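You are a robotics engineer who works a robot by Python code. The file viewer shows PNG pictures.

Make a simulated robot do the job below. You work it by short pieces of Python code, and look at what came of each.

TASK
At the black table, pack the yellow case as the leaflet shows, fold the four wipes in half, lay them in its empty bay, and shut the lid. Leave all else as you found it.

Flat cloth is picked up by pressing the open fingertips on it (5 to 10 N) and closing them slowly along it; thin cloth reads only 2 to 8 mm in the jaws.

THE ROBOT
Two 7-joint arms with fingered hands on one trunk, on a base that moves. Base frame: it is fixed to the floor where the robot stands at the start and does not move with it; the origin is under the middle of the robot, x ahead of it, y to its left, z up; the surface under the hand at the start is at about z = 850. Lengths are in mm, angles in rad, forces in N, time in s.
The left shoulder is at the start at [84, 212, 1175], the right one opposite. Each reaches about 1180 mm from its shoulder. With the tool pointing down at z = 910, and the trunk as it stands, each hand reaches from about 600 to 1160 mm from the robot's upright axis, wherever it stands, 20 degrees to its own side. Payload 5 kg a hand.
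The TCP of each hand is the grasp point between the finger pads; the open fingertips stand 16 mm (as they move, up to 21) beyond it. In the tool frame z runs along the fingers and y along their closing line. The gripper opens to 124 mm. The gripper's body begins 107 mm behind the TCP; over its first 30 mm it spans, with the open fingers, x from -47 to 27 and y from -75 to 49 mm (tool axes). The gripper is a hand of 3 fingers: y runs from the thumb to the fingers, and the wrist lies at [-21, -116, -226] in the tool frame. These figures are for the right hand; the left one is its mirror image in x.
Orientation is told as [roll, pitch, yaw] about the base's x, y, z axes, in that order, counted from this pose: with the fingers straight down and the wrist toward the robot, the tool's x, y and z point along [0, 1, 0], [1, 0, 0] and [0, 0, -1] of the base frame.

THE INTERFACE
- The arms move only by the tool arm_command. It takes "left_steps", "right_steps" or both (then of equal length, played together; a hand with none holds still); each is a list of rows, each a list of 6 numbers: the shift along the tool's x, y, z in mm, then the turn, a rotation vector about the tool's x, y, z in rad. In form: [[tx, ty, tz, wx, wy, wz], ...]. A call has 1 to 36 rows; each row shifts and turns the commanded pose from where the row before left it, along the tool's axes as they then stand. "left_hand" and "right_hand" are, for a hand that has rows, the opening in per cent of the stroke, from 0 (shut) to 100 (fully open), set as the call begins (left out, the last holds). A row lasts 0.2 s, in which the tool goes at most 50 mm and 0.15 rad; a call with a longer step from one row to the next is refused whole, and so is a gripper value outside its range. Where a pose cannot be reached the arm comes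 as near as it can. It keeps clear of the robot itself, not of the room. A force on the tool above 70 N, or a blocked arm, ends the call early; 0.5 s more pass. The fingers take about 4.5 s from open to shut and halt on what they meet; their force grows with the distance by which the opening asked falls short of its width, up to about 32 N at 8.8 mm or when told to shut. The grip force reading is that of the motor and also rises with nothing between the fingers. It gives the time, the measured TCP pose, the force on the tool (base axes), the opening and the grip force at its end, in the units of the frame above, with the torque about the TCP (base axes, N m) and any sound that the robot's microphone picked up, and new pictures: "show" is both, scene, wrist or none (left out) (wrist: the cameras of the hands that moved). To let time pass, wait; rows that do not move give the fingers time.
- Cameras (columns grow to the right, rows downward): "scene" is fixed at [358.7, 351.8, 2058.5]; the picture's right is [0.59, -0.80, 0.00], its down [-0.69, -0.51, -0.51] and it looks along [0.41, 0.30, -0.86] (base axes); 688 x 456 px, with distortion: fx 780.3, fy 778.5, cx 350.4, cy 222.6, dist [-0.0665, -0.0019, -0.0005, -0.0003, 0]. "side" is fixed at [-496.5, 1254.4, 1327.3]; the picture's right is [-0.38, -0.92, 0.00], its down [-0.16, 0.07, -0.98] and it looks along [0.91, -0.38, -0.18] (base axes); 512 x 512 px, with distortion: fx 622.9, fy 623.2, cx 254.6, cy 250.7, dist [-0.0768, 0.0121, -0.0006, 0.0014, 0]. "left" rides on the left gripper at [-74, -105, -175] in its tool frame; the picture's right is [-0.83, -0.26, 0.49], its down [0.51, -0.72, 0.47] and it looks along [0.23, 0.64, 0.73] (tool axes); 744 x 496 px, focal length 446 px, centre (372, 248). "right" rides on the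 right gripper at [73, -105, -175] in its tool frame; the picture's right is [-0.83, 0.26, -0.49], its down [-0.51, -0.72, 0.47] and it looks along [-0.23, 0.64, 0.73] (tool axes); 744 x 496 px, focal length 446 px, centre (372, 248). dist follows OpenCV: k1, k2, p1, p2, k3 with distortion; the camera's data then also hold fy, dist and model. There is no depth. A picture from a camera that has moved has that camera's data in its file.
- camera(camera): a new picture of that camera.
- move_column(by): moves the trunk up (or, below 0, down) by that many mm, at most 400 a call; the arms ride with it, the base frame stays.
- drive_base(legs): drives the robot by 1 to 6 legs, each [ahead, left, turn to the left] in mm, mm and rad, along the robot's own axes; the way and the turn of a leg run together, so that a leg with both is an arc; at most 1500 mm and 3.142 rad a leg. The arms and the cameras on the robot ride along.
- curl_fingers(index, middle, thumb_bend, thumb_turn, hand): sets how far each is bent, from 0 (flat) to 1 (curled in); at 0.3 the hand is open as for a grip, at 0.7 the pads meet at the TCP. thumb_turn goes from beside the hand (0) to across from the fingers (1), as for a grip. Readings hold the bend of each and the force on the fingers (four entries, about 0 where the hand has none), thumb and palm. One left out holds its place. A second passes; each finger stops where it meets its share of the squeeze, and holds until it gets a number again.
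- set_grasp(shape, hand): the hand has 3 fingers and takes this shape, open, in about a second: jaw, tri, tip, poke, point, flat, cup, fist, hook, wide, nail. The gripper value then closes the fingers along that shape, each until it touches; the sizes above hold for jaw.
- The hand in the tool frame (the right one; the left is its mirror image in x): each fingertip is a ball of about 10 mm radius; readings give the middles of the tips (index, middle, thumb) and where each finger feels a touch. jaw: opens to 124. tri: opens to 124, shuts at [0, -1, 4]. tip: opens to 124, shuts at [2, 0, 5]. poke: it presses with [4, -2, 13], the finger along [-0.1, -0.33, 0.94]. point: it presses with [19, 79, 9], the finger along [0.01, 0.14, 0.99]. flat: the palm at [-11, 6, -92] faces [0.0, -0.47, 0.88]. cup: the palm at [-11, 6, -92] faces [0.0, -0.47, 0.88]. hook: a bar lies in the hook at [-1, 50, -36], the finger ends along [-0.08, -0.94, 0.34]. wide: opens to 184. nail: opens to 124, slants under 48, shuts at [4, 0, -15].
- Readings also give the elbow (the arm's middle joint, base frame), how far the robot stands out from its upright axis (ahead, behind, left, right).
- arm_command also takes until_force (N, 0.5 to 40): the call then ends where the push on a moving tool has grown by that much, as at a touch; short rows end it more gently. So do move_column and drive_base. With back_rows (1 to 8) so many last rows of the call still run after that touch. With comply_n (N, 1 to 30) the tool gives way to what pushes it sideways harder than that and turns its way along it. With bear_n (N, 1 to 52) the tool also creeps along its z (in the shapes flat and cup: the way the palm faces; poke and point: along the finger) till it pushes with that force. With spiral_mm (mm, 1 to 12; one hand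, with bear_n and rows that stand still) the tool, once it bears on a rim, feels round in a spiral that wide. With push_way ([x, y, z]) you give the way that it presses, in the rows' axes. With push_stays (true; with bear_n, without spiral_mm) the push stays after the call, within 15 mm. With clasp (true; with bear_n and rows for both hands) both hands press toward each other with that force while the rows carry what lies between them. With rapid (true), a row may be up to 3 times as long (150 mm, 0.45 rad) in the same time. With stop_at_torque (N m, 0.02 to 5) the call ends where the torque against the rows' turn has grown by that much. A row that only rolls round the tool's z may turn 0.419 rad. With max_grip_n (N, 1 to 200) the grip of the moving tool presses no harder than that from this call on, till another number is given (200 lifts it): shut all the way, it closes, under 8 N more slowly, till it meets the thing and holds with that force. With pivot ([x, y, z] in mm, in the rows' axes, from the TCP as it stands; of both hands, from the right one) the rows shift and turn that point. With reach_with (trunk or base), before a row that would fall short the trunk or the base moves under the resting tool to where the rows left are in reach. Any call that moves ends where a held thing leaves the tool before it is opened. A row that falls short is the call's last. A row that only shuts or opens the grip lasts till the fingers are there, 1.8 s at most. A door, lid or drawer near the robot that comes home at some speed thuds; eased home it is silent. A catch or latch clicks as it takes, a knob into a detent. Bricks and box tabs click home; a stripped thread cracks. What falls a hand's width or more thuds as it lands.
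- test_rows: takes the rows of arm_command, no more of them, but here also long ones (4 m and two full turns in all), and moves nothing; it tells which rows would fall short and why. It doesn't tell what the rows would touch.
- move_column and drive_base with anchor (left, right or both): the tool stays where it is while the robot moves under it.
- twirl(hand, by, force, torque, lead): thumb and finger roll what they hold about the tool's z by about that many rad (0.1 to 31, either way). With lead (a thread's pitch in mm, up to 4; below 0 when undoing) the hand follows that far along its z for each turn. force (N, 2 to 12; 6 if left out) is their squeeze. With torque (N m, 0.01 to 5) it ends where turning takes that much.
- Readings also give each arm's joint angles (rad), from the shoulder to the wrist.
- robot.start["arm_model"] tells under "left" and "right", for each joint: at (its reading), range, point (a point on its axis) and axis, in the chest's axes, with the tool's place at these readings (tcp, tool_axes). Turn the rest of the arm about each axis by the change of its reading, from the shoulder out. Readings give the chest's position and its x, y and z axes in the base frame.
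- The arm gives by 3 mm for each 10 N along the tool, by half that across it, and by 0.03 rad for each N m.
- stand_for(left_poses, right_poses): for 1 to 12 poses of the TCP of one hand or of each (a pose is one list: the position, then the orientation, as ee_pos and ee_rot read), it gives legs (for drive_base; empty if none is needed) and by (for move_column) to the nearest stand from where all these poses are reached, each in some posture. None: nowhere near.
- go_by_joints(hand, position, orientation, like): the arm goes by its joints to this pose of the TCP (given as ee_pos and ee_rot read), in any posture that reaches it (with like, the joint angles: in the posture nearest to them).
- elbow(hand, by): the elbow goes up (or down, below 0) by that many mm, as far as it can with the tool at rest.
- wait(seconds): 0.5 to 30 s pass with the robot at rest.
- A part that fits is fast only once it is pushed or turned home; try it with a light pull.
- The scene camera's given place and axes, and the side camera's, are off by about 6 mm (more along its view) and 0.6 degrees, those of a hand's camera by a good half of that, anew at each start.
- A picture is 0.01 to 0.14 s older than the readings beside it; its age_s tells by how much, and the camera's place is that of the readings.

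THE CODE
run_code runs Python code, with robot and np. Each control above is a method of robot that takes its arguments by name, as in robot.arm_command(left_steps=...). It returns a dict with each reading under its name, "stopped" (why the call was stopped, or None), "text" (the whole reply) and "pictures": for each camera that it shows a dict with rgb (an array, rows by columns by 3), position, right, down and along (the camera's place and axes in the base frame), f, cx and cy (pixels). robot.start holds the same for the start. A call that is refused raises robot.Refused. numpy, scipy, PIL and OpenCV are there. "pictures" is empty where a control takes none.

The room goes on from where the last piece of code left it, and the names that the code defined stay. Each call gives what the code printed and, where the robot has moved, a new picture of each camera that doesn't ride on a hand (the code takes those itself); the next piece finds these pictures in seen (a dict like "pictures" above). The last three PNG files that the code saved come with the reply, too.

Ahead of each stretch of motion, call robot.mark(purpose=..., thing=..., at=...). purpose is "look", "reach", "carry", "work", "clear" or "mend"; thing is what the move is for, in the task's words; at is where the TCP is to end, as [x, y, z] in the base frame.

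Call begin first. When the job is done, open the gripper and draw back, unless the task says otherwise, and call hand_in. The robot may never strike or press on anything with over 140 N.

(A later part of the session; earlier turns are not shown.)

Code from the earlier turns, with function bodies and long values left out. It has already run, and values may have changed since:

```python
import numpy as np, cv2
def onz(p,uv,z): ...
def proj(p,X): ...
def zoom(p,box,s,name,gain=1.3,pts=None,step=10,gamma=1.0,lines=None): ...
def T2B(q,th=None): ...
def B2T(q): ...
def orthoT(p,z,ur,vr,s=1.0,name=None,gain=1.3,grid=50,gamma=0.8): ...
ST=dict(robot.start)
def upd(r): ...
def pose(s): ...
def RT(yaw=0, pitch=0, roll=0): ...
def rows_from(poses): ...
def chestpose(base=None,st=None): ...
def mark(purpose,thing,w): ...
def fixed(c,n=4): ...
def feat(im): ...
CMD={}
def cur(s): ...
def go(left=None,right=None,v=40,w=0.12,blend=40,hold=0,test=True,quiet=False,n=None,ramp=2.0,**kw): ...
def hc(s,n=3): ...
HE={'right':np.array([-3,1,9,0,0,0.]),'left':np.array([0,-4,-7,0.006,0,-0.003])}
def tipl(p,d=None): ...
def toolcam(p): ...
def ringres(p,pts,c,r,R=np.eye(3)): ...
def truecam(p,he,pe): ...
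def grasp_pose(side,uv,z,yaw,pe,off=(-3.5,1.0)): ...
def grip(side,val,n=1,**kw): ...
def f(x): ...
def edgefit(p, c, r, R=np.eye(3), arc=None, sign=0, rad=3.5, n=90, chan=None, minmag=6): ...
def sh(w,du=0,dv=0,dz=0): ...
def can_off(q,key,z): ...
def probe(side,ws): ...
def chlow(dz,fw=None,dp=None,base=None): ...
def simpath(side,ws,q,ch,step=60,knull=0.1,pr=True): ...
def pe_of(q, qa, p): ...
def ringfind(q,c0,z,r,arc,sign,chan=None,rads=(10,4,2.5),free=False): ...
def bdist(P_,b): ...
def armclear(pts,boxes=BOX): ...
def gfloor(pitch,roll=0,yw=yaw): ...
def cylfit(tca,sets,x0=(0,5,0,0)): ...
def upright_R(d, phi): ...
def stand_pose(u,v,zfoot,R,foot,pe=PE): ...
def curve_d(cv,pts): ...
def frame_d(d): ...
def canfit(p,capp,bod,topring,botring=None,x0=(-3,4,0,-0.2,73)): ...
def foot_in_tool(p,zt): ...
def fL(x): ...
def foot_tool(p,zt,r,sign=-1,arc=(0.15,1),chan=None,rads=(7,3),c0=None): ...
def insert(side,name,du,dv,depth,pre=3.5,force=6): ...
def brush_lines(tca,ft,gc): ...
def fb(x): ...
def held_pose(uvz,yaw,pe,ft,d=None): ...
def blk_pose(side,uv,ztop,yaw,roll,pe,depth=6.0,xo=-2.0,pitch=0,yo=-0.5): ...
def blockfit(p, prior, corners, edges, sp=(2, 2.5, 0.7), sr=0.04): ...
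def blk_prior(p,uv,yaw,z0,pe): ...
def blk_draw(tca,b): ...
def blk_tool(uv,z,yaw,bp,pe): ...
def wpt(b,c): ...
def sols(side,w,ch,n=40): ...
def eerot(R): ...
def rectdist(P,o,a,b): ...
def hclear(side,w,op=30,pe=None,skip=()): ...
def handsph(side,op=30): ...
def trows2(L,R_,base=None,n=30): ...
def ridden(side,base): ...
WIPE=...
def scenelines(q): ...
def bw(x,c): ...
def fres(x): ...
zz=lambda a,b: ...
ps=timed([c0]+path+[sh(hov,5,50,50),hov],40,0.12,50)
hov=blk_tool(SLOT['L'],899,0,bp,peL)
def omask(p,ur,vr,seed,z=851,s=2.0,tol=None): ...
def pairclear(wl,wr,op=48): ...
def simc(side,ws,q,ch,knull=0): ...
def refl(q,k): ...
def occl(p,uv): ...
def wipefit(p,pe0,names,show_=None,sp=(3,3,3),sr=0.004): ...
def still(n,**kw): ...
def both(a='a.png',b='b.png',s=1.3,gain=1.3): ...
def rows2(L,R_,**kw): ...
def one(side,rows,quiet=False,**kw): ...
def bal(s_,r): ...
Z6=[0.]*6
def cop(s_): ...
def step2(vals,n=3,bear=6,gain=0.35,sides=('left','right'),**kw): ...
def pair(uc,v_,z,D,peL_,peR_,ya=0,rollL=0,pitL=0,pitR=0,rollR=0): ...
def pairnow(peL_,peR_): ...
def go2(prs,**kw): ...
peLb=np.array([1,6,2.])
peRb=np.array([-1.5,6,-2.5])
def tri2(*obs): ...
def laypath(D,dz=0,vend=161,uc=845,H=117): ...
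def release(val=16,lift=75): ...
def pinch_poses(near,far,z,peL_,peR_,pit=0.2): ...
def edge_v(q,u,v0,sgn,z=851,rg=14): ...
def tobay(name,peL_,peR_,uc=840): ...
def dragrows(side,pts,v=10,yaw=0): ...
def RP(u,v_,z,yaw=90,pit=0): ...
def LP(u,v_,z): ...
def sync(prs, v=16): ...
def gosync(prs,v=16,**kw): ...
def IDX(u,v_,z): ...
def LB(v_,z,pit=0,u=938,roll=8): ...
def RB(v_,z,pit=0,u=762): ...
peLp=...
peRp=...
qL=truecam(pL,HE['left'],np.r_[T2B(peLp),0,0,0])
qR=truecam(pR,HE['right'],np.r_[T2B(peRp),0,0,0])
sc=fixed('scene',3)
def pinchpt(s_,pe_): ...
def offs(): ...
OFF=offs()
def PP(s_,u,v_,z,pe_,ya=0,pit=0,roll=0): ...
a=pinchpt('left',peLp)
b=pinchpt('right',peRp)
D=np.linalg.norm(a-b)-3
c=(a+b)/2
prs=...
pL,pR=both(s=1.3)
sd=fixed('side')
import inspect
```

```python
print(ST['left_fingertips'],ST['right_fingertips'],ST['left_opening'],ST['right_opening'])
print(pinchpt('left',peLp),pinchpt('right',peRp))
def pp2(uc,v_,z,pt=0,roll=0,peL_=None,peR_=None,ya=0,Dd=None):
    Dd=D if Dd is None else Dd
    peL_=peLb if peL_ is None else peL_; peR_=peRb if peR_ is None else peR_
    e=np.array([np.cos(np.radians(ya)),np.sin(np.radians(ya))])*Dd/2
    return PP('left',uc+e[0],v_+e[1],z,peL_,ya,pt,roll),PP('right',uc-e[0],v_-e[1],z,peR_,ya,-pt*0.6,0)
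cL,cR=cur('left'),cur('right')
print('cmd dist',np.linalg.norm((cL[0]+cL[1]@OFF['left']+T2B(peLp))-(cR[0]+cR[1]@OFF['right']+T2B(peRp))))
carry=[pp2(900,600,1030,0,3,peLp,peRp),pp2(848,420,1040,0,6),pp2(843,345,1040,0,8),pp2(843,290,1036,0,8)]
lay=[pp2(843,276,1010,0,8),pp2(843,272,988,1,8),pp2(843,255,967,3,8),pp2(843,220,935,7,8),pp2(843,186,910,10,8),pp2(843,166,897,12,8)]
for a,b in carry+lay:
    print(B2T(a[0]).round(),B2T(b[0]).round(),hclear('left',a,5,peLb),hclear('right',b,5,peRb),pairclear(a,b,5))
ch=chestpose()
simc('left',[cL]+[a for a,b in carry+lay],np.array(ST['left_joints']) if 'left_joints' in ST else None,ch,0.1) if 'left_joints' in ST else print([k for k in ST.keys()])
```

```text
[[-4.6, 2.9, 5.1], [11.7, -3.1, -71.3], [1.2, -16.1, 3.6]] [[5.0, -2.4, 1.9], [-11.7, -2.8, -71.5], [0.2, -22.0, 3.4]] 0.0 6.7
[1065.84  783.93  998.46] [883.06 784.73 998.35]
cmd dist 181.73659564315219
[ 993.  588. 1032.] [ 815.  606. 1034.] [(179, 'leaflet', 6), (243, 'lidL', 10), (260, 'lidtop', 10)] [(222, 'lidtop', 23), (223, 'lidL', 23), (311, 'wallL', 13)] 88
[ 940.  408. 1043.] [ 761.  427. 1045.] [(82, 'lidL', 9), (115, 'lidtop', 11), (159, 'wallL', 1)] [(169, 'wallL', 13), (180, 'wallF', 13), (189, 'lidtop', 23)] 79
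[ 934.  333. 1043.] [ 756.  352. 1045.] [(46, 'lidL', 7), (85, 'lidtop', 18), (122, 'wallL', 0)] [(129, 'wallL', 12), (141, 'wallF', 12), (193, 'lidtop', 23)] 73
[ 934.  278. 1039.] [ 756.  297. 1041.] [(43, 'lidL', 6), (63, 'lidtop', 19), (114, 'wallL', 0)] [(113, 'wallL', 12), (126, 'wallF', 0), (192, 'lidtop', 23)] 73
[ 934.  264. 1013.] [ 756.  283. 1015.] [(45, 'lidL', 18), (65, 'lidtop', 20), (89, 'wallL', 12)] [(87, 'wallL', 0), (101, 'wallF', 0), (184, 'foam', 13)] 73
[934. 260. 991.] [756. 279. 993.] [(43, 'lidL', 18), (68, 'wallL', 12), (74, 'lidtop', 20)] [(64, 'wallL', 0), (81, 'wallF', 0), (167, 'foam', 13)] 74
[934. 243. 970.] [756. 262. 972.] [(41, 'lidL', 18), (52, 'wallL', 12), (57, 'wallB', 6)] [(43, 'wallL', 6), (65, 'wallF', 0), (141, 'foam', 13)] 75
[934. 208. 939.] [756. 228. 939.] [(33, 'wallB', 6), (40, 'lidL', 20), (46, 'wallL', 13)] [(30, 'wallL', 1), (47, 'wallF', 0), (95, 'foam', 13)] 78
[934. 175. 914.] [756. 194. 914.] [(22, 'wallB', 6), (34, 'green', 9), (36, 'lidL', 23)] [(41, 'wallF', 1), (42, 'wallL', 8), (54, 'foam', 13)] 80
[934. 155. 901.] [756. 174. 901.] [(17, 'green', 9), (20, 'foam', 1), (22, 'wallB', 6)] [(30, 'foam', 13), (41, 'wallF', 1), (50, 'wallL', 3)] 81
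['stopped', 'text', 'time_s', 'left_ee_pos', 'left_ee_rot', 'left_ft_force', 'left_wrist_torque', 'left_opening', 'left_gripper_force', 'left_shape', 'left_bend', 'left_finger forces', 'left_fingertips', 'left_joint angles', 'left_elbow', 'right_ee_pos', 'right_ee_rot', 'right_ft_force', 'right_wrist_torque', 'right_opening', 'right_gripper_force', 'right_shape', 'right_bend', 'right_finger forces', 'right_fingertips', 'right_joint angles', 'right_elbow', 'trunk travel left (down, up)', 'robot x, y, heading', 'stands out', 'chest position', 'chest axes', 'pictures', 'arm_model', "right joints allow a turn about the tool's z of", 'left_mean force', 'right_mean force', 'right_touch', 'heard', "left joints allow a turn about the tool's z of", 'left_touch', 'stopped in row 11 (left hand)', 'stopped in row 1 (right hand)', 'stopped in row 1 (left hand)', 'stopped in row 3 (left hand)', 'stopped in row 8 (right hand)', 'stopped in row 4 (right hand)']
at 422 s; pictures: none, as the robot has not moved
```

```python
ch=chestpose()
simc('left',[cL]+[a for a,b in carry+lay],np.array(ST['left_joint angles']),ch,0.1)
simc('right',[cR]+[b for a,b in carry+lay],np.array(ST['right_joint angles']),ch,0.1)
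o=sync(carry,18); print(len(o))
print(robot.test_rows(left_steps=rows_from([x[0] for x in o]),right_steps=rows_from([x[1] for x in o]))['text'])
```

```text
[ 993.  588. 1032.] [ 1.99  1.16 -1.23  1.66  1.95 -1.3  -0.79] err 0 elb [ 680.  991. 1159.] (219, 'elbow', 'table')
   [ 940.  408. 1043.] [ 1.99  0.93 -1.2   1.82  1.72 -1.22 -0.42] err 0 elb [ 746.  904. 1148.] (175, 'fore', 'lid')
   [ 934.  333. 1043.] [ 2.    0.8  -1.21  1.79  1.61 -1.2  -0.32] err 0 elb [ 775.  847. 1146.] (108, 'fore', 'lid')
   [ 934.  278. 1039.] [ 2.    0.69 -1.22  1.74  1.56 -1.2  -0.28] err 0 elb [ 793.  799. 1143.] (59, 'fore', 'lid')
   [ 934.  264. 1013.] [ 1.97  0.66 -1.23  1.73  1.51 -1.17 -0.27] err 0 elb [ 795.  789. 1128.] (47, 'fore', 'lid')
   [934. 260. 991.] [ 1.93  0.66 -1.22  1.73  1.49 -1.14 -0.28] err 0 elb [ 792.  790. 1112.] (46, 'fore', 'lid')
   [934. 243. 970.] [ 1.88  0.65 -1.22  1.72  1.46 -1.1  -0.29] err 0 elb [ 792.  782. 1094.] (39, 'fore', 'lid')
   [934. 208. 939.] [ 1.82  0.6  -1.21  1.69  1.42 -1.01 -0.31] err 0 elb [ 790.  764. 1065.] (24, 'fore', 'lid')
   [934. 175. 914.] [ 1.77  0.55 -1.2   1.65  1.39 -0.94 -0.33] err 0 elb [ 789.  742. 1042.] (9, 'fore', 'lid')
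   [934. 155. 901.] [ 1.74  0.52 -1.19  1.62  1.37 -0.91 -0.35] err 0 elb [ 786.  729. 1027.] (3, 'fore', 'lid')
   [ 815.  606. 1034.] [ 2.09  0.09 -1.36  1.64  1.77 -1.18 -0.36] err 0 elb [ 657.   96. 1167.] (159, 'fore', 'lid')
   [ 761.  427. 1045.] [ 2.    0.45 -1.22  1.92  1.84 -1.29 -0.43] err 0 elb [ 571.  -53. 1135.] (143, 'fore', 'lid')
   [ 756.  352. 1045.] [ 1.97  0.58 -1.18  1.94  1.89 -1.35 -0.54] err 0 elb [ 526.  -99. 1127.] (150, 'fore', 'lid')
   [ 756.  297. 1041.] [ 1.95  0.67 -1.15  1.93  1.93 -1.39 -0.63] err 0 elb [ 493. -126. 1122.] (150, 'fore', 'lid')
   [ 756.  283. 1015.] [ 1.91  0.7  -1.16  1.93  1.91 -1.37 -0.67] err 0 elb [ 480. -133. 1108.] (149, 'fore', 'lid')
   [756. 279. 993.] [ 1.88  0.71 -1.18  1.94  1.89 -1.36 -0.69] err 0 elb [ 475. -135. 1098.] (149, 'fore', 'lid')
   [756. 262. 972.] [ 1.86  0.73 -1.19  1.93  1.86 -1.36 -0.72] err 0 elb [ 465. -140. 1092.] (149, 'fore', 'lid')
   [756. 228. 939.] [ 1.83  0.77 -1.22  1.92  1.83 -1.37 -0.79] err 0 elb [ 445. -151. 1085.] (136, 'fore', 'cans')
   [756. 194. 914.] [ 1.81  0.81 -1.23  1.9   1.81 -1.38 -0.85] err 0 elb [ 427. -160. 1081.] (118, 'fore', 'cans')
   [756. 174. 901.] [ 1.81  0.84 -1.25  1.89  1.8  -1.38 -0.89] err 0 elb [ 418. -165. 1080.] (110, 'fore', 'cans')
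31
every row is in reach
left fingertips at the last pose, as now bent (base frame): [[767.0, 599.0, 1031.0], [770.0, 606.0, 1109.0], [765.0, 618.0, 1033.0]]
right fingertips at the last pose, as now bent (base frame): [[593.0, 551.0, 1039.0], [609.0, 557.0, 1112.0], [604.0, 535.0, 1038.0]]
at 422 s; pictures: scene, side
```

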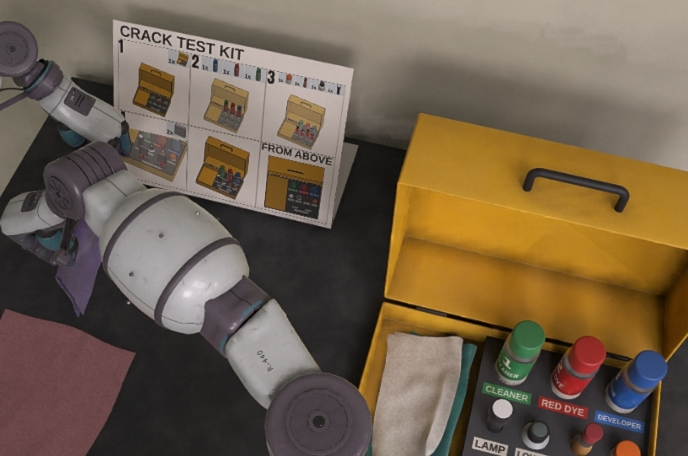

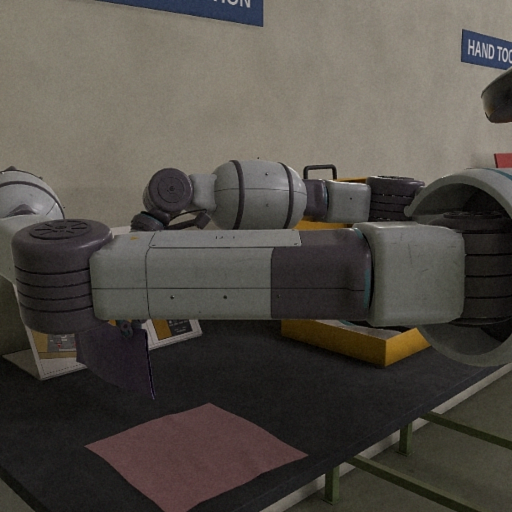

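```python
mark('carry','purple wipe',carry[-1][0])
r=gosync(carry,18)
pL,pR=both()
print(pinchpt('left',peLb),pinchpt('right',peRb))
```

```text
l t 428.6 [ 936.6  279.  1036.5] pit 0.2 Ft [-0.1  0.2 -0.2] cop x nan y nan op 0.0 g 12.8 tips [[-4.6, 2.9, 5.1], [11.7, -3.1, -71.3], [1.2, -16.1, 3.6]] ff [0.1, 0.0, 0.1] tch None
r t 428.6 [ 758.5  297.9 1040.6] pit 0.1 Ft [0.4 0.5 0.8] cop x nan y nan op 6.7 g 13.2 tips [[5.0, -2.4, 1.9], [-11.7, -2.8, -71.5], [0.2, -22.0, 3.4]] ff [0.0, 0.1, 0.1] tch None
[ 936.57  291.62 1033.93] [ 754.4   291.75 1035.44]
at 430 s; pictures: scene, side, a.png, b.png
```

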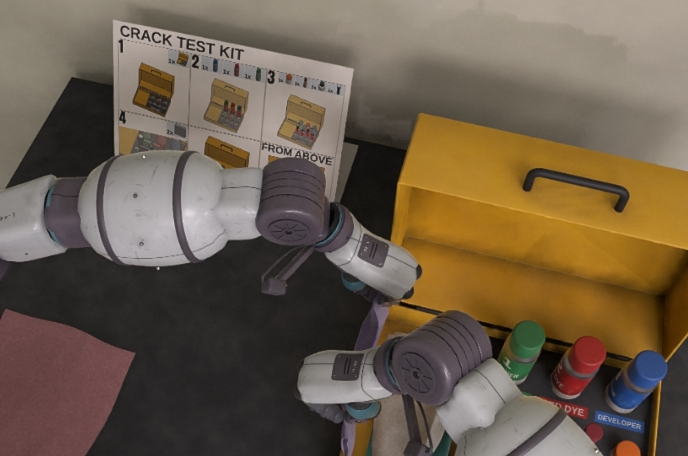

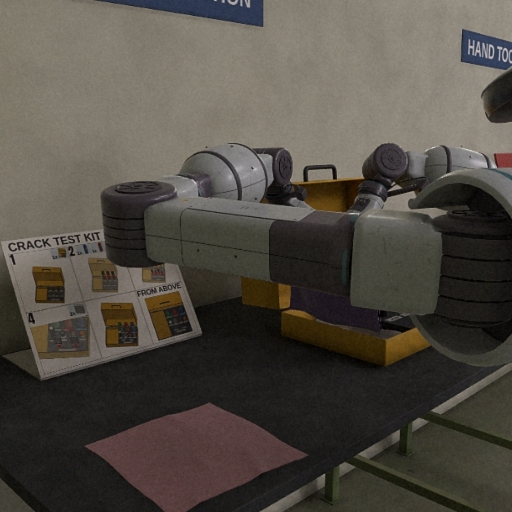

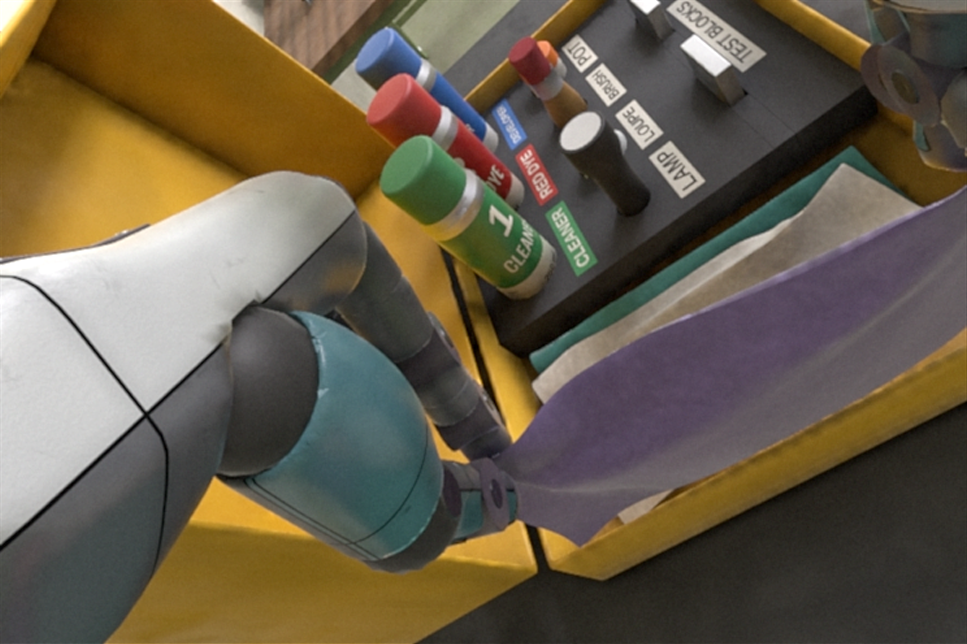

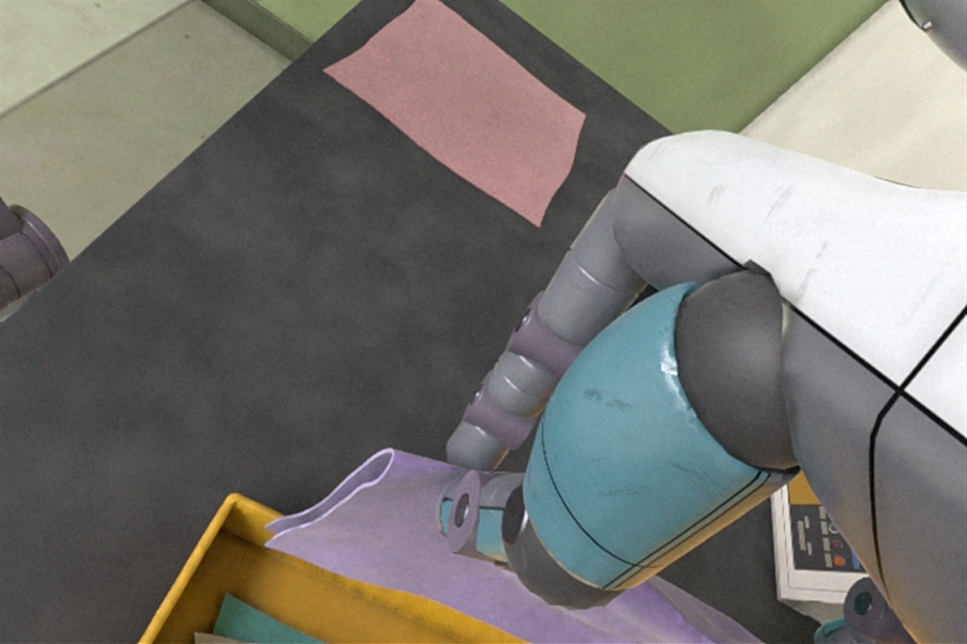

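```python
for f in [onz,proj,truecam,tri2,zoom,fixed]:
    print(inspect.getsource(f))
qR=truecam(pR,HE['right'],np.r_[T2B(peRb),0,0,0]); qL=truecam(pL,HE['left'],np.r_[T2B(peLb),0,0,0])
for px in [(264/1.3,528/1.3),(265/1.3,548/1.3),(392/1.3,450/1.3)]:
    print([B2T(onz(qR,*px,z)).round() for z in (915,925,935,1020)])
print([B2T(onz(qL,583/1.3,545/1.3,z)).round() for z in (915,925,935,1020)])
ps=fixed('side',3); zoom(ps,(270,260,440,370),5,'c.png',gain=1.8,gamma=0.8,step=0)
pc=fixed('scene',3); zoom(pc,(310,270,470,456),5,'d.png',gain=1.5,gamma=0.8,step=0)
```

```text
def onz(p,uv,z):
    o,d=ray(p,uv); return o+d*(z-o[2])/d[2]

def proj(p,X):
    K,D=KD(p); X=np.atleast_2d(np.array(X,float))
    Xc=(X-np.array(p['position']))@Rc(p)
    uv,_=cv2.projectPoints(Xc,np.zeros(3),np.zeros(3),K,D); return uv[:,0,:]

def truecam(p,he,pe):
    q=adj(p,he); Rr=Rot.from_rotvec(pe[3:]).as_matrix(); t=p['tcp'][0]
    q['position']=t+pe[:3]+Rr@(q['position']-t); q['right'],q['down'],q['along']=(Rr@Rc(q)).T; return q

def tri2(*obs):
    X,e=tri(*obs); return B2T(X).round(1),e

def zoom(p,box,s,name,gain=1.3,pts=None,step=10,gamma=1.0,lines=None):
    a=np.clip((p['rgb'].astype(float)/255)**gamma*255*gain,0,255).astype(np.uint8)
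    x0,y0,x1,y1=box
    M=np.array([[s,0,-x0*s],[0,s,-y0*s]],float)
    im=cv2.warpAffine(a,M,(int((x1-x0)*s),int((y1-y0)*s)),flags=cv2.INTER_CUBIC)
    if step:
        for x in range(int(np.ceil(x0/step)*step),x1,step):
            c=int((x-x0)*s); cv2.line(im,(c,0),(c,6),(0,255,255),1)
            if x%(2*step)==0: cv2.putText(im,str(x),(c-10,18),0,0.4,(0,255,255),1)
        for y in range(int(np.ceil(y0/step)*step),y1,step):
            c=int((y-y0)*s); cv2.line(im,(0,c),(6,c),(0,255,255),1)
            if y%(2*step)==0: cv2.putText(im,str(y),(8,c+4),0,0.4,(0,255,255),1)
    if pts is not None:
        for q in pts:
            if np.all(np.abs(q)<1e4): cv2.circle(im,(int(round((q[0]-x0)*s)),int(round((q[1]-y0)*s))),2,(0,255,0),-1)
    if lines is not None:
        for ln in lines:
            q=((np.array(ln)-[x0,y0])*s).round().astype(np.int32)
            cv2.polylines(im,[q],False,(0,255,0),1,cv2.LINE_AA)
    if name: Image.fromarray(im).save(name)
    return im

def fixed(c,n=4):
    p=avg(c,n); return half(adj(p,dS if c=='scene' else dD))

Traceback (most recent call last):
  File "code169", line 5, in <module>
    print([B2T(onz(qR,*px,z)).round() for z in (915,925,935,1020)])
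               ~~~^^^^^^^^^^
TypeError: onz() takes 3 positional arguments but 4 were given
at 430 s; pictures: none, as the robot has not moved
```

```python
for px in [(264/1.3,528/1.3),(265/1.3,548/1.3),(392/1.3,450/1.3)]:
    print([B2T(onz(qR,px,z)).round() for z in (915,925,935,1020)])
print([B2T(onz(qL,(583/1.3,545/1.3),z)).round() for z in (915,925,935,1020)])
ps=fixed('side',3); zoom(ps,(270,260,440,370),5,'c.png',gain=1.8,gamma=0.8,step=10)
pc=fixed('scene',3); zoom(pc,(310,270,470,456),5,'d.png',gain=1.5,gamma=0.8,step=10)
print(ST['time_s'], pinchpt('left',peLb),pinchpt('right',peRb))
```

```text
[array([711., 281., 915.]), array([710., 279., 925.]), array([710., 276., 935.]), array([ 702.,  254., 1020.])]
[array([716., 274., 915.]), array([715., 271., 925.]), array([714., 269., 935.]), array([ 705.,  249., 1020.])]
[array([753., 345., 915.]), array([751., 340., 925.]), array([748., 336., 935.]), array([ 729.,  295., 1020.])]
[array([965., 290., 915.]), array([960., 294., 925.]), array([956., 297., 935.]), array([ 918.,  327., 1020.])]
428.6 [ 936.57  291.62 1033.93] [ 754.4   291.75 1035.44]
at 430 s; pictures: c.png, d.png
```

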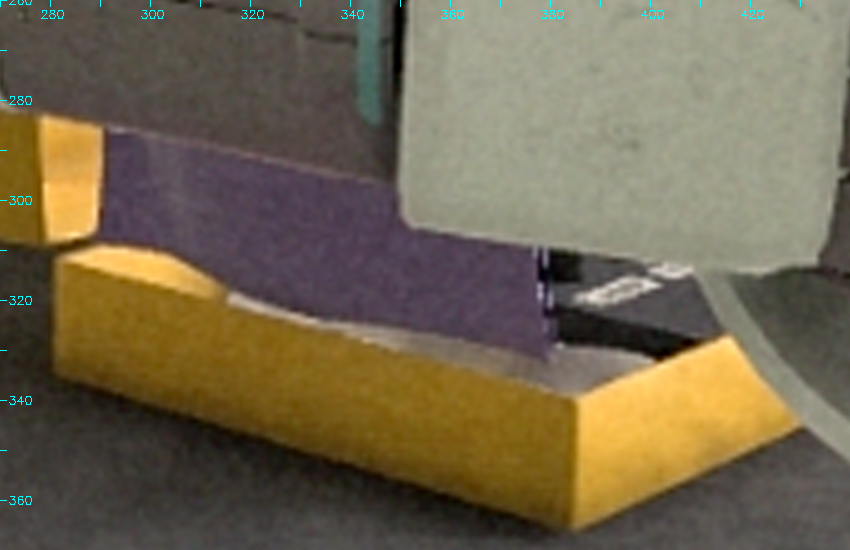

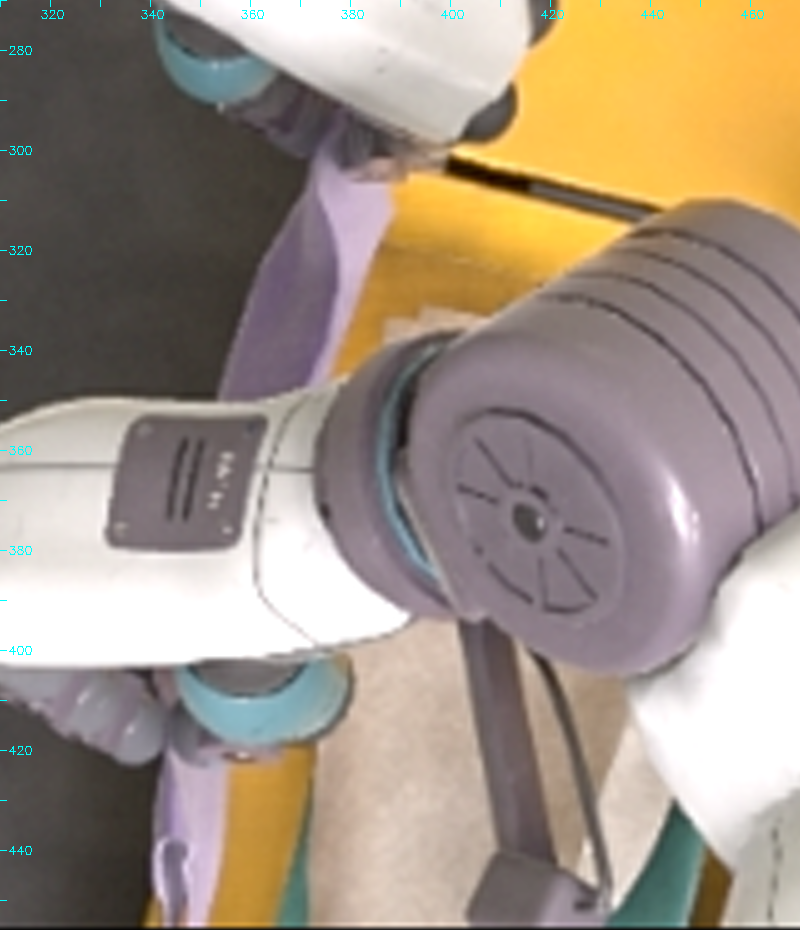

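```python
lay=[pp2(843,269,1026,0,8),pp2(843,270,1002,0,8),pp2(843,272,987,1,8),pp2(843,255,967,3,8),pp2(843,220,935,7,8),pp2(843,186,910,10,8),pp2(843,164,896,12,8)]
mark('carry','purple wipe',lay[-1][0])
r=gosync(lay,13)
pL,pR=both()
print(pinchpt('left',peLb),pinchpt('right',peRb))
```

```text
l t 433.5 [934.2 153.6 899.8] pit 11.6 Ft [0.2 0.2 0.2] cop x nan y nan op 0.0 g 12.9 tips [[-4.6, 2.9, 5.1], [11.7, -3.1, -71.3], [1.2, -16.1, 3.6]] ff [0.0, 0.1, 0.0] tch None
r t 433.5 [759.2 172.3 898.3] pit -7.4 Ft [0.4 0.2 0.4] cop x nan y nan op 6.7 g 12.9 tips [[5.0, -2.4, 1.9], [-11.7, -2.8, -71.5], [0.2, -22.0, 3.4]] ff [0.0, 0.1, 0.1] tch None
[934.26 165.19 896.03] [755.08 165.81 894.75]
at 436 s; pictures: scene, side, a.png, b.png
```

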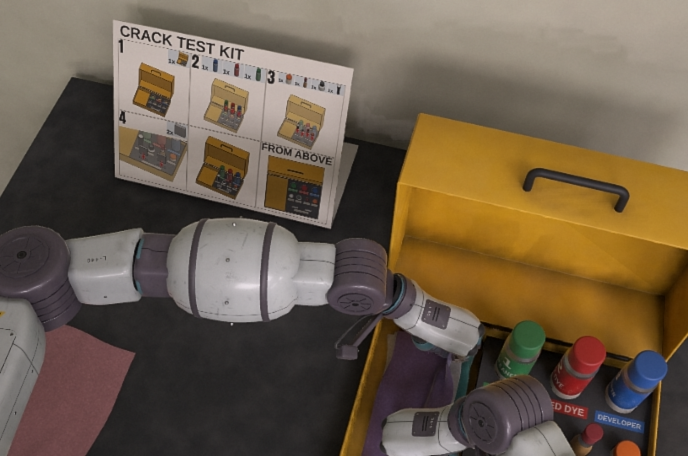

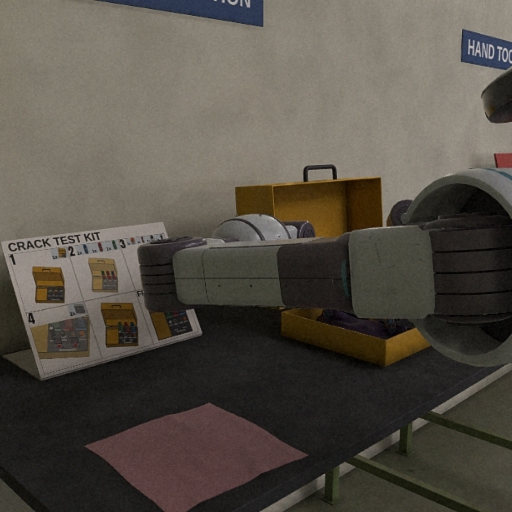

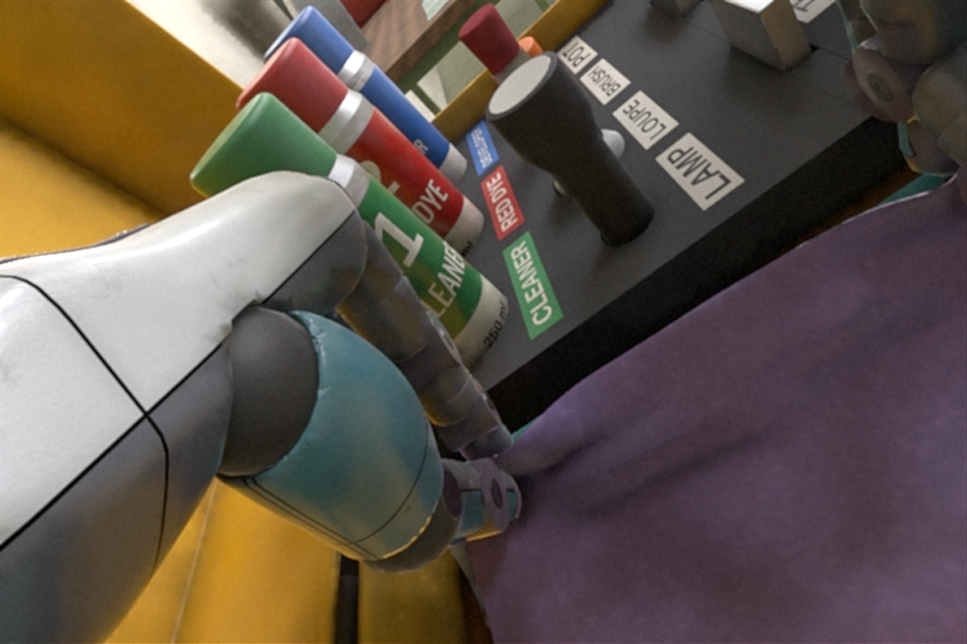

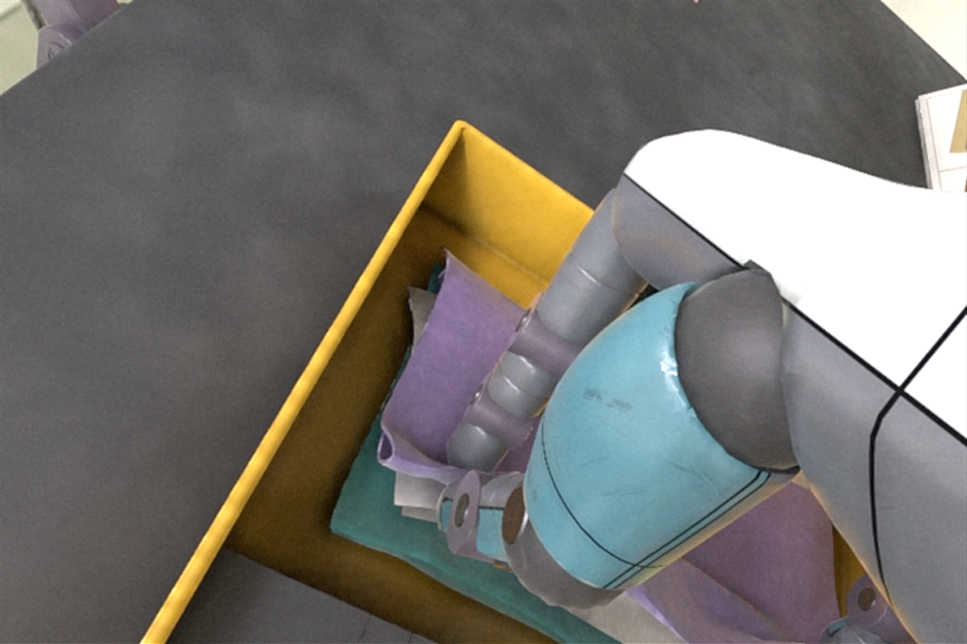

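```python
qR=truecam(pR,HE['right'],np.r_[T2B(peRb),0,0,0]); qL=truecam(pL,HE['left'],np.r_[T2B(peLb),0,0,0])
for px in [(445/1.3,250/1.3),(408/1.3,288/1.3),(433/1.3,268/1.3),(380/1.3,460/1.3),(382/1.3,420/1.3),(332/1.3,528/1.3),(395/1.3,502/1.3)]:
    print([B2T(onz(qR,px,z)).round() for z in (862,870,880,895)])
pc=fixed('scene',3); zoom(pc,(330,290,500,456),5,'d.png',gain=1.8,gamma=0.8,step=10)
zoom(pR,(240,150,460,450),3.4,'c.png',gain=1.6,gamma=0.8,step=20)
for v_,pt in [(164,12),(155,12),(155,16),(150,16),(150,20),(146,20)]:
    a,b=pp2(843,v_,892,pt,8)
    print(v_,pt,hclear('left',a,5,peLb),hclear('left',a,18,peLb)[:1],hclear('right',b,5,peRb),hclear('right',b,18,peRb)[:1])
```

```text
[array([716., 268., 862.]), array([715., 262., 870.]), array([714., 254., 880.]), array([712., 243., 895.])]
[array([709., 240., 862.]), array([708., 235., 870.]), array([707., 228., 880.]), array([706., 219., 895.])]
[array([715., 256., 862.]), array([714., 250., 870.]), array([713., 243., 880.]), array([711., 232., 895.])]
[array([730., 167., 862.]), array([729., 165., 870.]), array([727., 162., 880.]), array([724., 157., 895.])]
[array([724., 181., 862.]), array([723., 178., 870.]), array([721., 175., 880.]), array([719., 169., 895.])]
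[array([725., 138., 862.]), array([724., 137., 870.]), array([722., 135., 880.]), array([719., 133., 895.])]
[array([742., 156., 862.]), array([740., 154., 870.]), array([738., 151., 880.]), array([734., 148., 895.])]
164 12 [(15, 'foam', 1), (15, 'green', 9), (22, 'wallB', 6)] [(10, 'green', 9)] [(26, 'foam', 13), (41, 'wallF', 1), (50, 'wallL', 3)] [(21, 'foam', 13)]
155 12 [(6, 'green', 9), (9, 'foam', 0), (22, 'wallB', 6)] [(1, 'green', 9)] [(18, 'foam', 13), (41, 'wallF', 1), (58, 'wallL', 9)] [(13, 'foam', 13)]
155 16 [(10, 'foam', 0), (10, 'green', 9), (22, 'wallB', 6)] [(6, 'foam', 0)] [(19, 'foam', 13), (41, 'wallF', 1), (55, 'wallL', 3)] [(13, 'foam', 13)]
150 16 [(5, 'green', 9), (6, 'foam', 0), (22, 'wallB', 6)] [(1, 'green', 9)] [(14, 'foam', 13), (41, 'wallF', 1), (60, 'wallL', 3)] [(9, 'foam', 13)]
150 20 [(7, 'foam', 0), (10, 'green', 9), (22, 'wallB', 6)] [(4, 'foam', 0)] [(15, 'foam', 13), (41, 'wallF', 1), (57, 'wallL', 3)] [(10, 'foam', 13)]
146 20 [(4, 'foam', 0), (6, 'green', 9), (22, 'wallB', 6)] [(2, 'foam', 0)] [(11, 'foam', 13), (41, 'wallF', 1), (61, 'wallL', 3)] [(7, 'foam', 13)]
at 437 s; pictures: d.png, c.png
```

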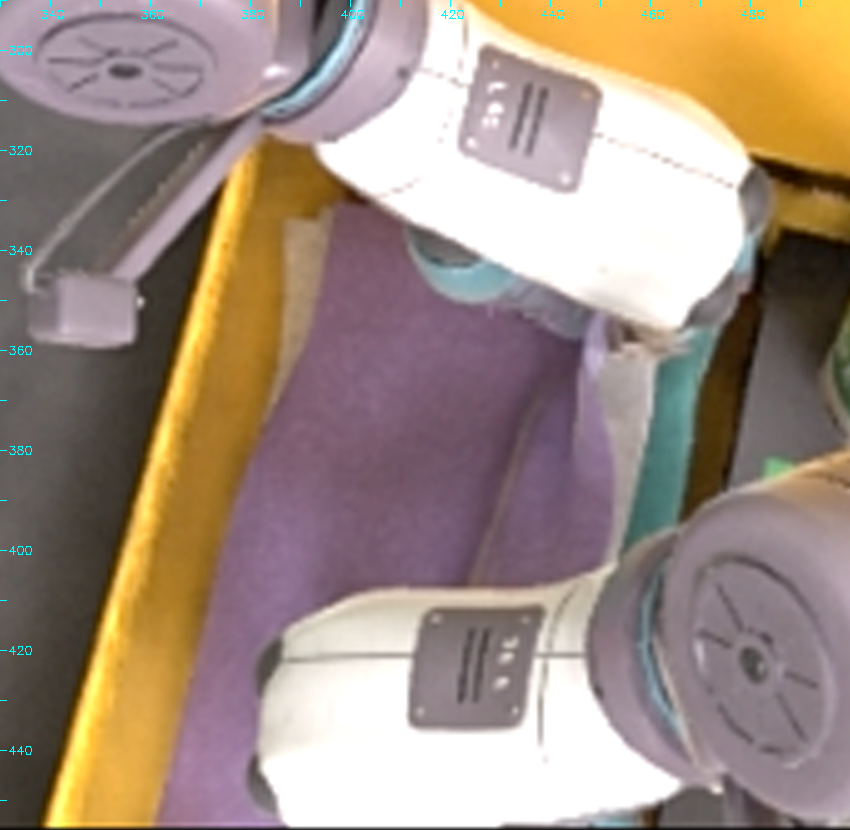

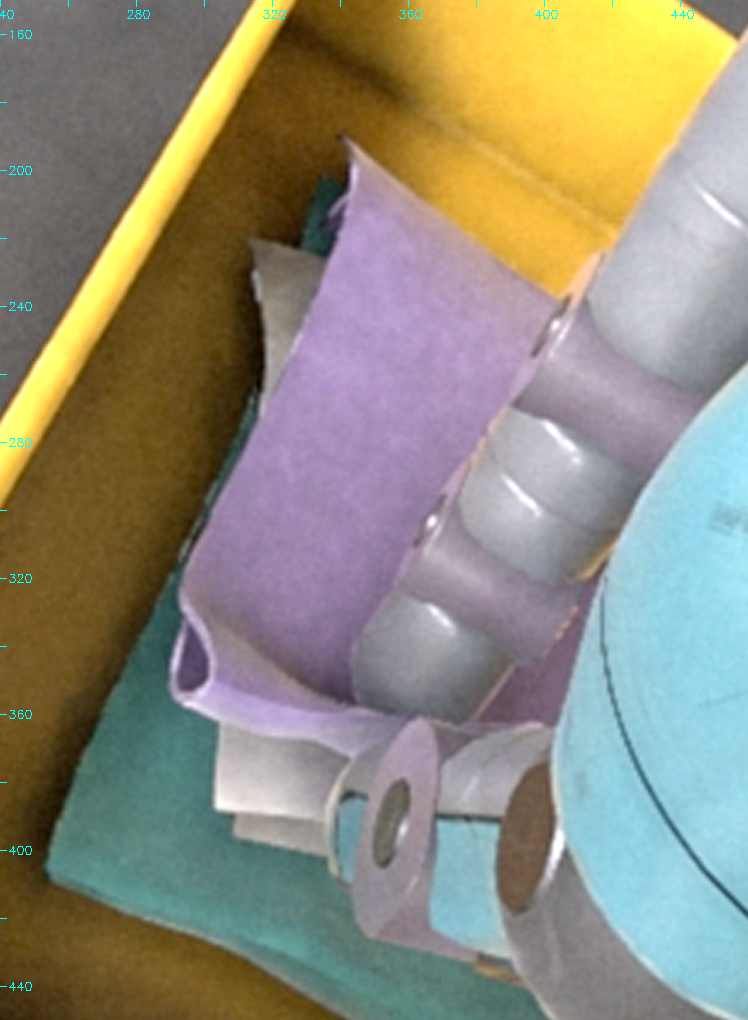

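```python
a=pp2(843,155,892,17,8)[0]; b=pp2(843,150,890,17,8)[1]
print(hclear('left',a,16,peLb),hclear('right',b,16,peRb))
mark('carry','purple wipe',a)
r=gosync([(a,b)],7)
r=release(17,75)
pL,pR=both()
```

```text
[(7, 'foam', 0), (8, 'green', 9), (22, 'wallB', 6)] [(9, 'foam', 13), (41, 'wallF', 1), (55, 'wallL', 3)]
l t 438.4 [933.7 144.9 896.3] pit 16.7 Ft [0.  0.2 0.1] cop x nan y nan op 0.0 g 13.2 tips [[-4.6, 2.9, 5.1], [11.7, -3.1, -71.3], [1.2, -16.1, 3.6]] ff [0.0, 0.0, 0.0] tch None
r t 438.4 [756.2 158.5 892.6] pit -9.7 Ft [0.2 0.5 0.4] cop x nan y nan op 6.7 g 13.6 tips [[5.0, -2.4, 1.9], [-11.7, -2.8, -71.5], [0.2, -22.0, 3.4]] ff [0.1, 0.0, 0.0] tch None
left T [932.8 152.7 968.7] yaw/pitch/roll [-89.6  16.7   8.1] F [ 0.2 -0.2  0.1] open 22.6 grip 0.0 q [ 1.99  0.59 -1.44  1.66  1.58 -0.7  -0.32] elb [ 804.  753. 1126.]
right T [757.1 165.5 964.8] yaw/pitch/roll [90.2 -9.7 -0.4] F [-0.   0.2 -0.4] open 20.4 grip 0.0 q [ 2.09  0.86 -1.47  1.9   1.94 -1.34 -0.88] elb [ 423. -174. 1169.]
at 441 s; pictures: scene, side, a.png, b.png
```

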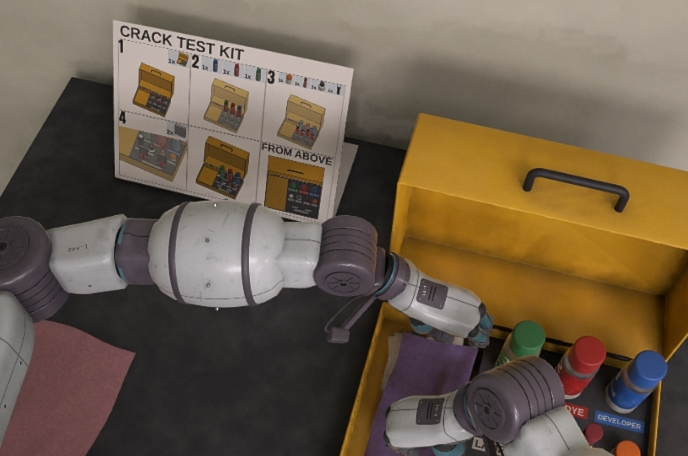

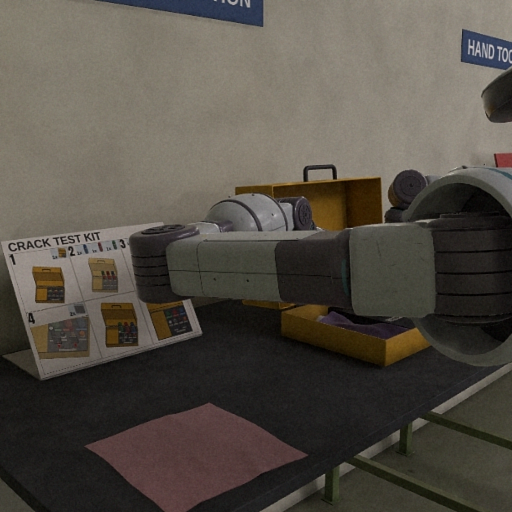

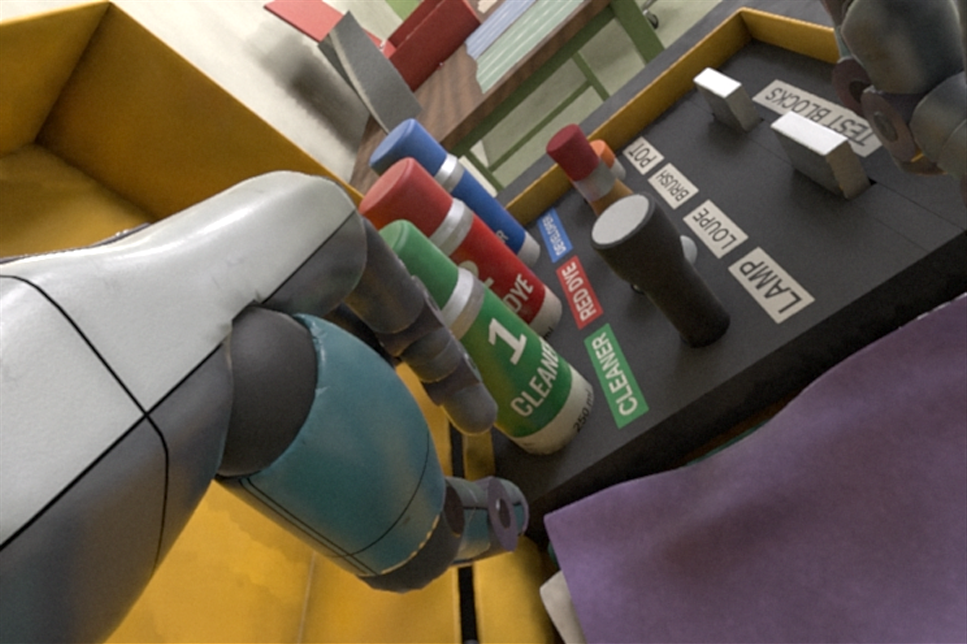

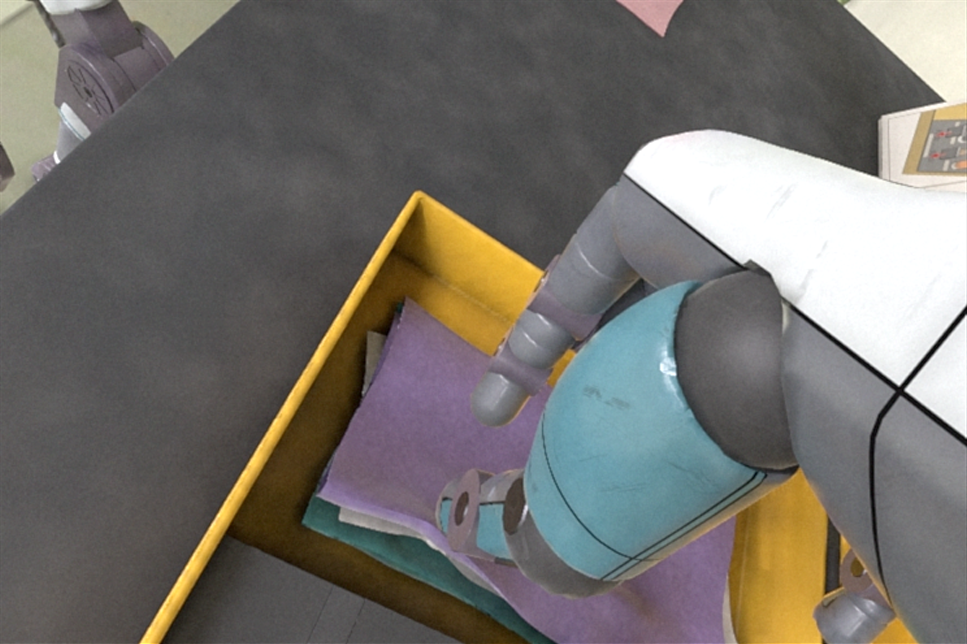

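```python
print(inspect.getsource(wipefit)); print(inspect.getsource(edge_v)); print(WIPE.get('pink'))
nearP=np.array([611,804.]); farP=np.array([795,791.5])
hov=pinch_poses(nearP+[6,0],farP+[6,0],866+12,peLp,peRp,0.0)
hi=pinch_poses(nearP+[12,-25],farP+[12,-25],925,peLp,peRp,0.0)
way=[pair(850,250,995,178,peLb,peRb,0,5,6,-3),pair(790,520,990,182,peLb,peRb,-2,1,1,0),hi,hov]
cL,cR=cur('left'),cur('right'); ch=chestpose()
simc('left',[cL]+[a for a,b in way],np.array(ST['left_joint angles']),ch,0.1)
simc('right',[cR]+[b for a,b in way],np.array(ST['right_joint angles']),ch,0.1)
o=sync(way,24); print(len(o))
for i,(a,b) in enumerate(o[:12]):
    op=min(64,22+i*5.5); print(i,hclear('left',a,op,peLb)[:2],hclear('right',b,op,peRb)[:1],pairclear(a,b,op))
print(robot.test_rows(left_steps=rows_from([x[0] for x in o]),right_steps=rows_from([x[1] for x in o]))['text'])
```

```text
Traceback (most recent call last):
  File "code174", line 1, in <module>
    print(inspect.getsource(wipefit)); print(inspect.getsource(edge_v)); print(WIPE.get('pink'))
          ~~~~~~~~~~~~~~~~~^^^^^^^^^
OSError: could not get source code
at 441 s; pictures: none, as the robot has not moved
```

```python
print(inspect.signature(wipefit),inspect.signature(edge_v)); print(WIPE.get('pink'))
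nearP=np.array([611,804.]); farP=np.array([795,791.5])
hov=pinch_poses(nearP+[6,0],farP+[6,0],866+12,peLp,peRp,0.0)
hi=pinch_poses(nearP+[12,-25],farP+[12,-25],925,peLp,peRp,0.0)
way=[pair(850,250,995,178,peLb,peRb,0,5,6,-3),pair(790,520,990,182,peLb,peRb,-2,1,1,0),hi,hov]
cL,cR=cur('left'),cur('right'); ch=chestpose()
simc('left',[cL]+[a for a,b in way],np.array(ST['left_joint angles']),ch,0.1)
simc('right',[cR]+[b for a,b in way],np.array(ST['right_joint angles']),ch,0.1)
o=sync(way,24); print(len(o))
for i,(a,b) in enumerate(o[:12]):
    op=min(64,22+i*5.5); print(i,hclear('left',a,op,peLb)[:2],hclear('right',b,op,peRb)[:1],pairclear(a,b,op))
print(robot.test_rows(left_steps=rows_from([x[0] for x in o]),right_steps=rows_from([x[1] for x in o]))['text'])
```

```text
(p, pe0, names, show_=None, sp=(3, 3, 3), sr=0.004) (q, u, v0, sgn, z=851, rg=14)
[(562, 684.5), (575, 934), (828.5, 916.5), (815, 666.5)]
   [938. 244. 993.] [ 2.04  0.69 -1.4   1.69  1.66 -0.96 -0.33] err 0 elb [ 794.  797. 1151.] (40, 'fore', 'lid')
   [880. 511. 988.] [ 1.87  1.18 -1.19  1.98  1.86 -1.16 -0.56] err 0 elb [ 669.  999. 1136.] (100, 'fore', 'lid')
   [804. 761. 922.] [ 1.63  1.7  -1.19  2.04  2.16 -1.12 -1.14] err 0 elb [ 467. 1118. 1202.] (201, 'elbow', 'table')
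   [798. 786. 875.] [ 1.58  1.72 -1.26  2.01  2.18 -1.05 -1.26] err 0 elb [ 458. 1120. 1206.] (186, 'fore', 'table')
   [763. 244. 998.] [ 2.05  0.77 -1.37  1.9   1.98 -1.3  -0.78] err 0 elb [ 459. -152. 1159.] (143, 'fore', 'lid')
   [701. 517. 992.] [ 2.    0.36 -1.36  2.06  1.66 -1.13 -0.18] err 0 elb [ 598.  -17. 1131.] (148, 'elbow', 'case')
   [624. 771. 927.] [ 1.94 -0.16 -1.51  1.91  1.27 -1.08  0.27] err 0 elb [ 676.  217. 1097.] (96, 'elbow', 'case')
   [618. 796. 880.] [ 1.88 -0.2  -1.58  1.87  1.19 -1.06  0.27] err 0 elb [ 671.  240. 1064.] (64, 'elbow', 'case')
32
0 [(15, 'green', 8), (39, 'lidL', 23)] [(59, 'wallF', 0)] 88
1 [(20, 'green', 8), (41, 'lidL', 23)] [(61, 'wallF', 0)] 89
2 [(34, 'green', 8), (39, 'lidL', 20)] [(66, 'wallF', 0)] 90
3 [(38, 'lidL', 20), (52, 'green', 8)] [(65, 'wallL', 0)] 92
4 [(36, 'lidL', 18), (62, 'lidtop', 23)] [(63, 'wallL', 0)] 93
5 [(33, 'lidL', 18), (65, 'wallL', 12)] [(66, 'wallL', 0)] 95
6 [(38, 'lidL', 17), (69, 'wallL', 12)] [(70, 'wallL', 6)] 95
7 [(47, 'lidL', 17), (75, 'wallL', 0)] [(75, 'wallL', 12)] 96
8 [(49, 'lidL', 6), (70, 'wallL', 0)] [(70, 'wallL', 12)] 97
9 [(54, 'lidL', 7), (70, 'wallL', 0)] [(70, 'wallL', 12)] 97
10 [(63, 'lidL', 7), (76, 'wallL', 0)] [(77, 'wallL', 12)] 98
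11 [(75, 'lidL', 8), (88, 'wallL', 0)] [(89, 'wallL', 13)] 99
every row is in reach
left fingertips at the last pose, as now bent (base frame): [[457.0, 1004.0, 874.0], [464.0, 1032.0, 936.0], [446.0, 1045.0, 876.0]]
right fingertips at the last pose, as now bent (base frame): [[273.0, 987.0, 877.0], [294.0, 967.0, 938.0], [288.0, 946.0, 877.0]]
at 441 s; pictures: scene, side
```

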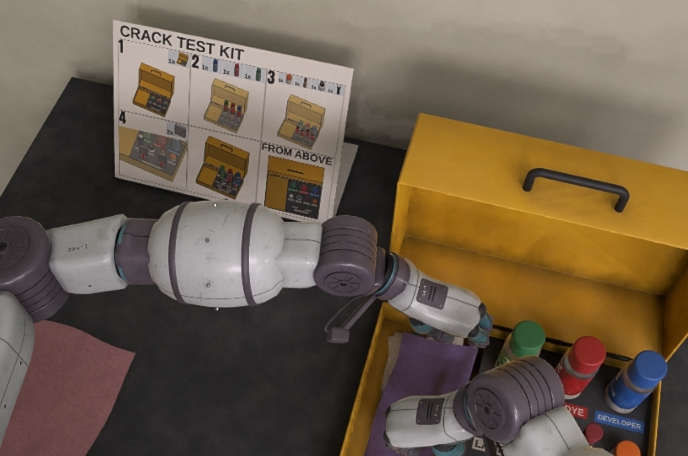

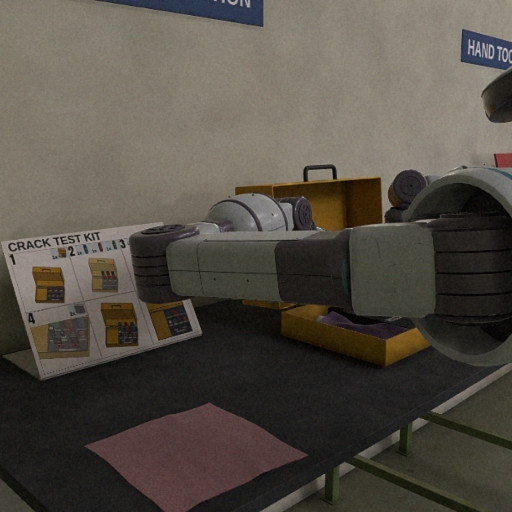

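```python
nearP=np.array([607,805.5]); farP=np.array([791,793.])
hov=pinch_poses(nearP+[6,0],farP+[6,0],866+12,peLp,peRp,0.0)
hi=pinch_poses(nearP+[12,-25],farP+[12,-25],925,peLp,peRp,0.0)
way=[pair(850,250,995,178,peLb,peRb,0,5,6,-3),pair(790,520,990,182,peLb,peRb,-2,1,1,0),hi,hov]
mark('reach','pink wipe',hov[0])
r=gosync(way,23,left_hand=52,right_hand=52,max_grip_n=7)
pL,pR=both()
```

```text
l t 448.2 [792.8 787.5 878.3] pit -0.2 Ft [0.1 0.3 0.2] cop x nan y nan op 61.8 g 0.0 tips [[0.4, 41.6, 4.9], [12.8, -3.7, -56.4], [-0.5, -42.8, 2.6]] ff [0.0, 0.0, 0.1] tch None
r t 448.2 [612.3 798.3 881.1] pit -0.0 Ft [-0.2  0.2  0.4] cop x nan y nan op 61.0 g 0.0 tips [[0.0, 42.5, 4.9], [-11.9, -4.1, -57.3], [-0.1, -43.4, 3.9]] ff [0.0, 0.0, 0.0] tch None
at 448 s; pictures: scene, side, a.png, b.png
```

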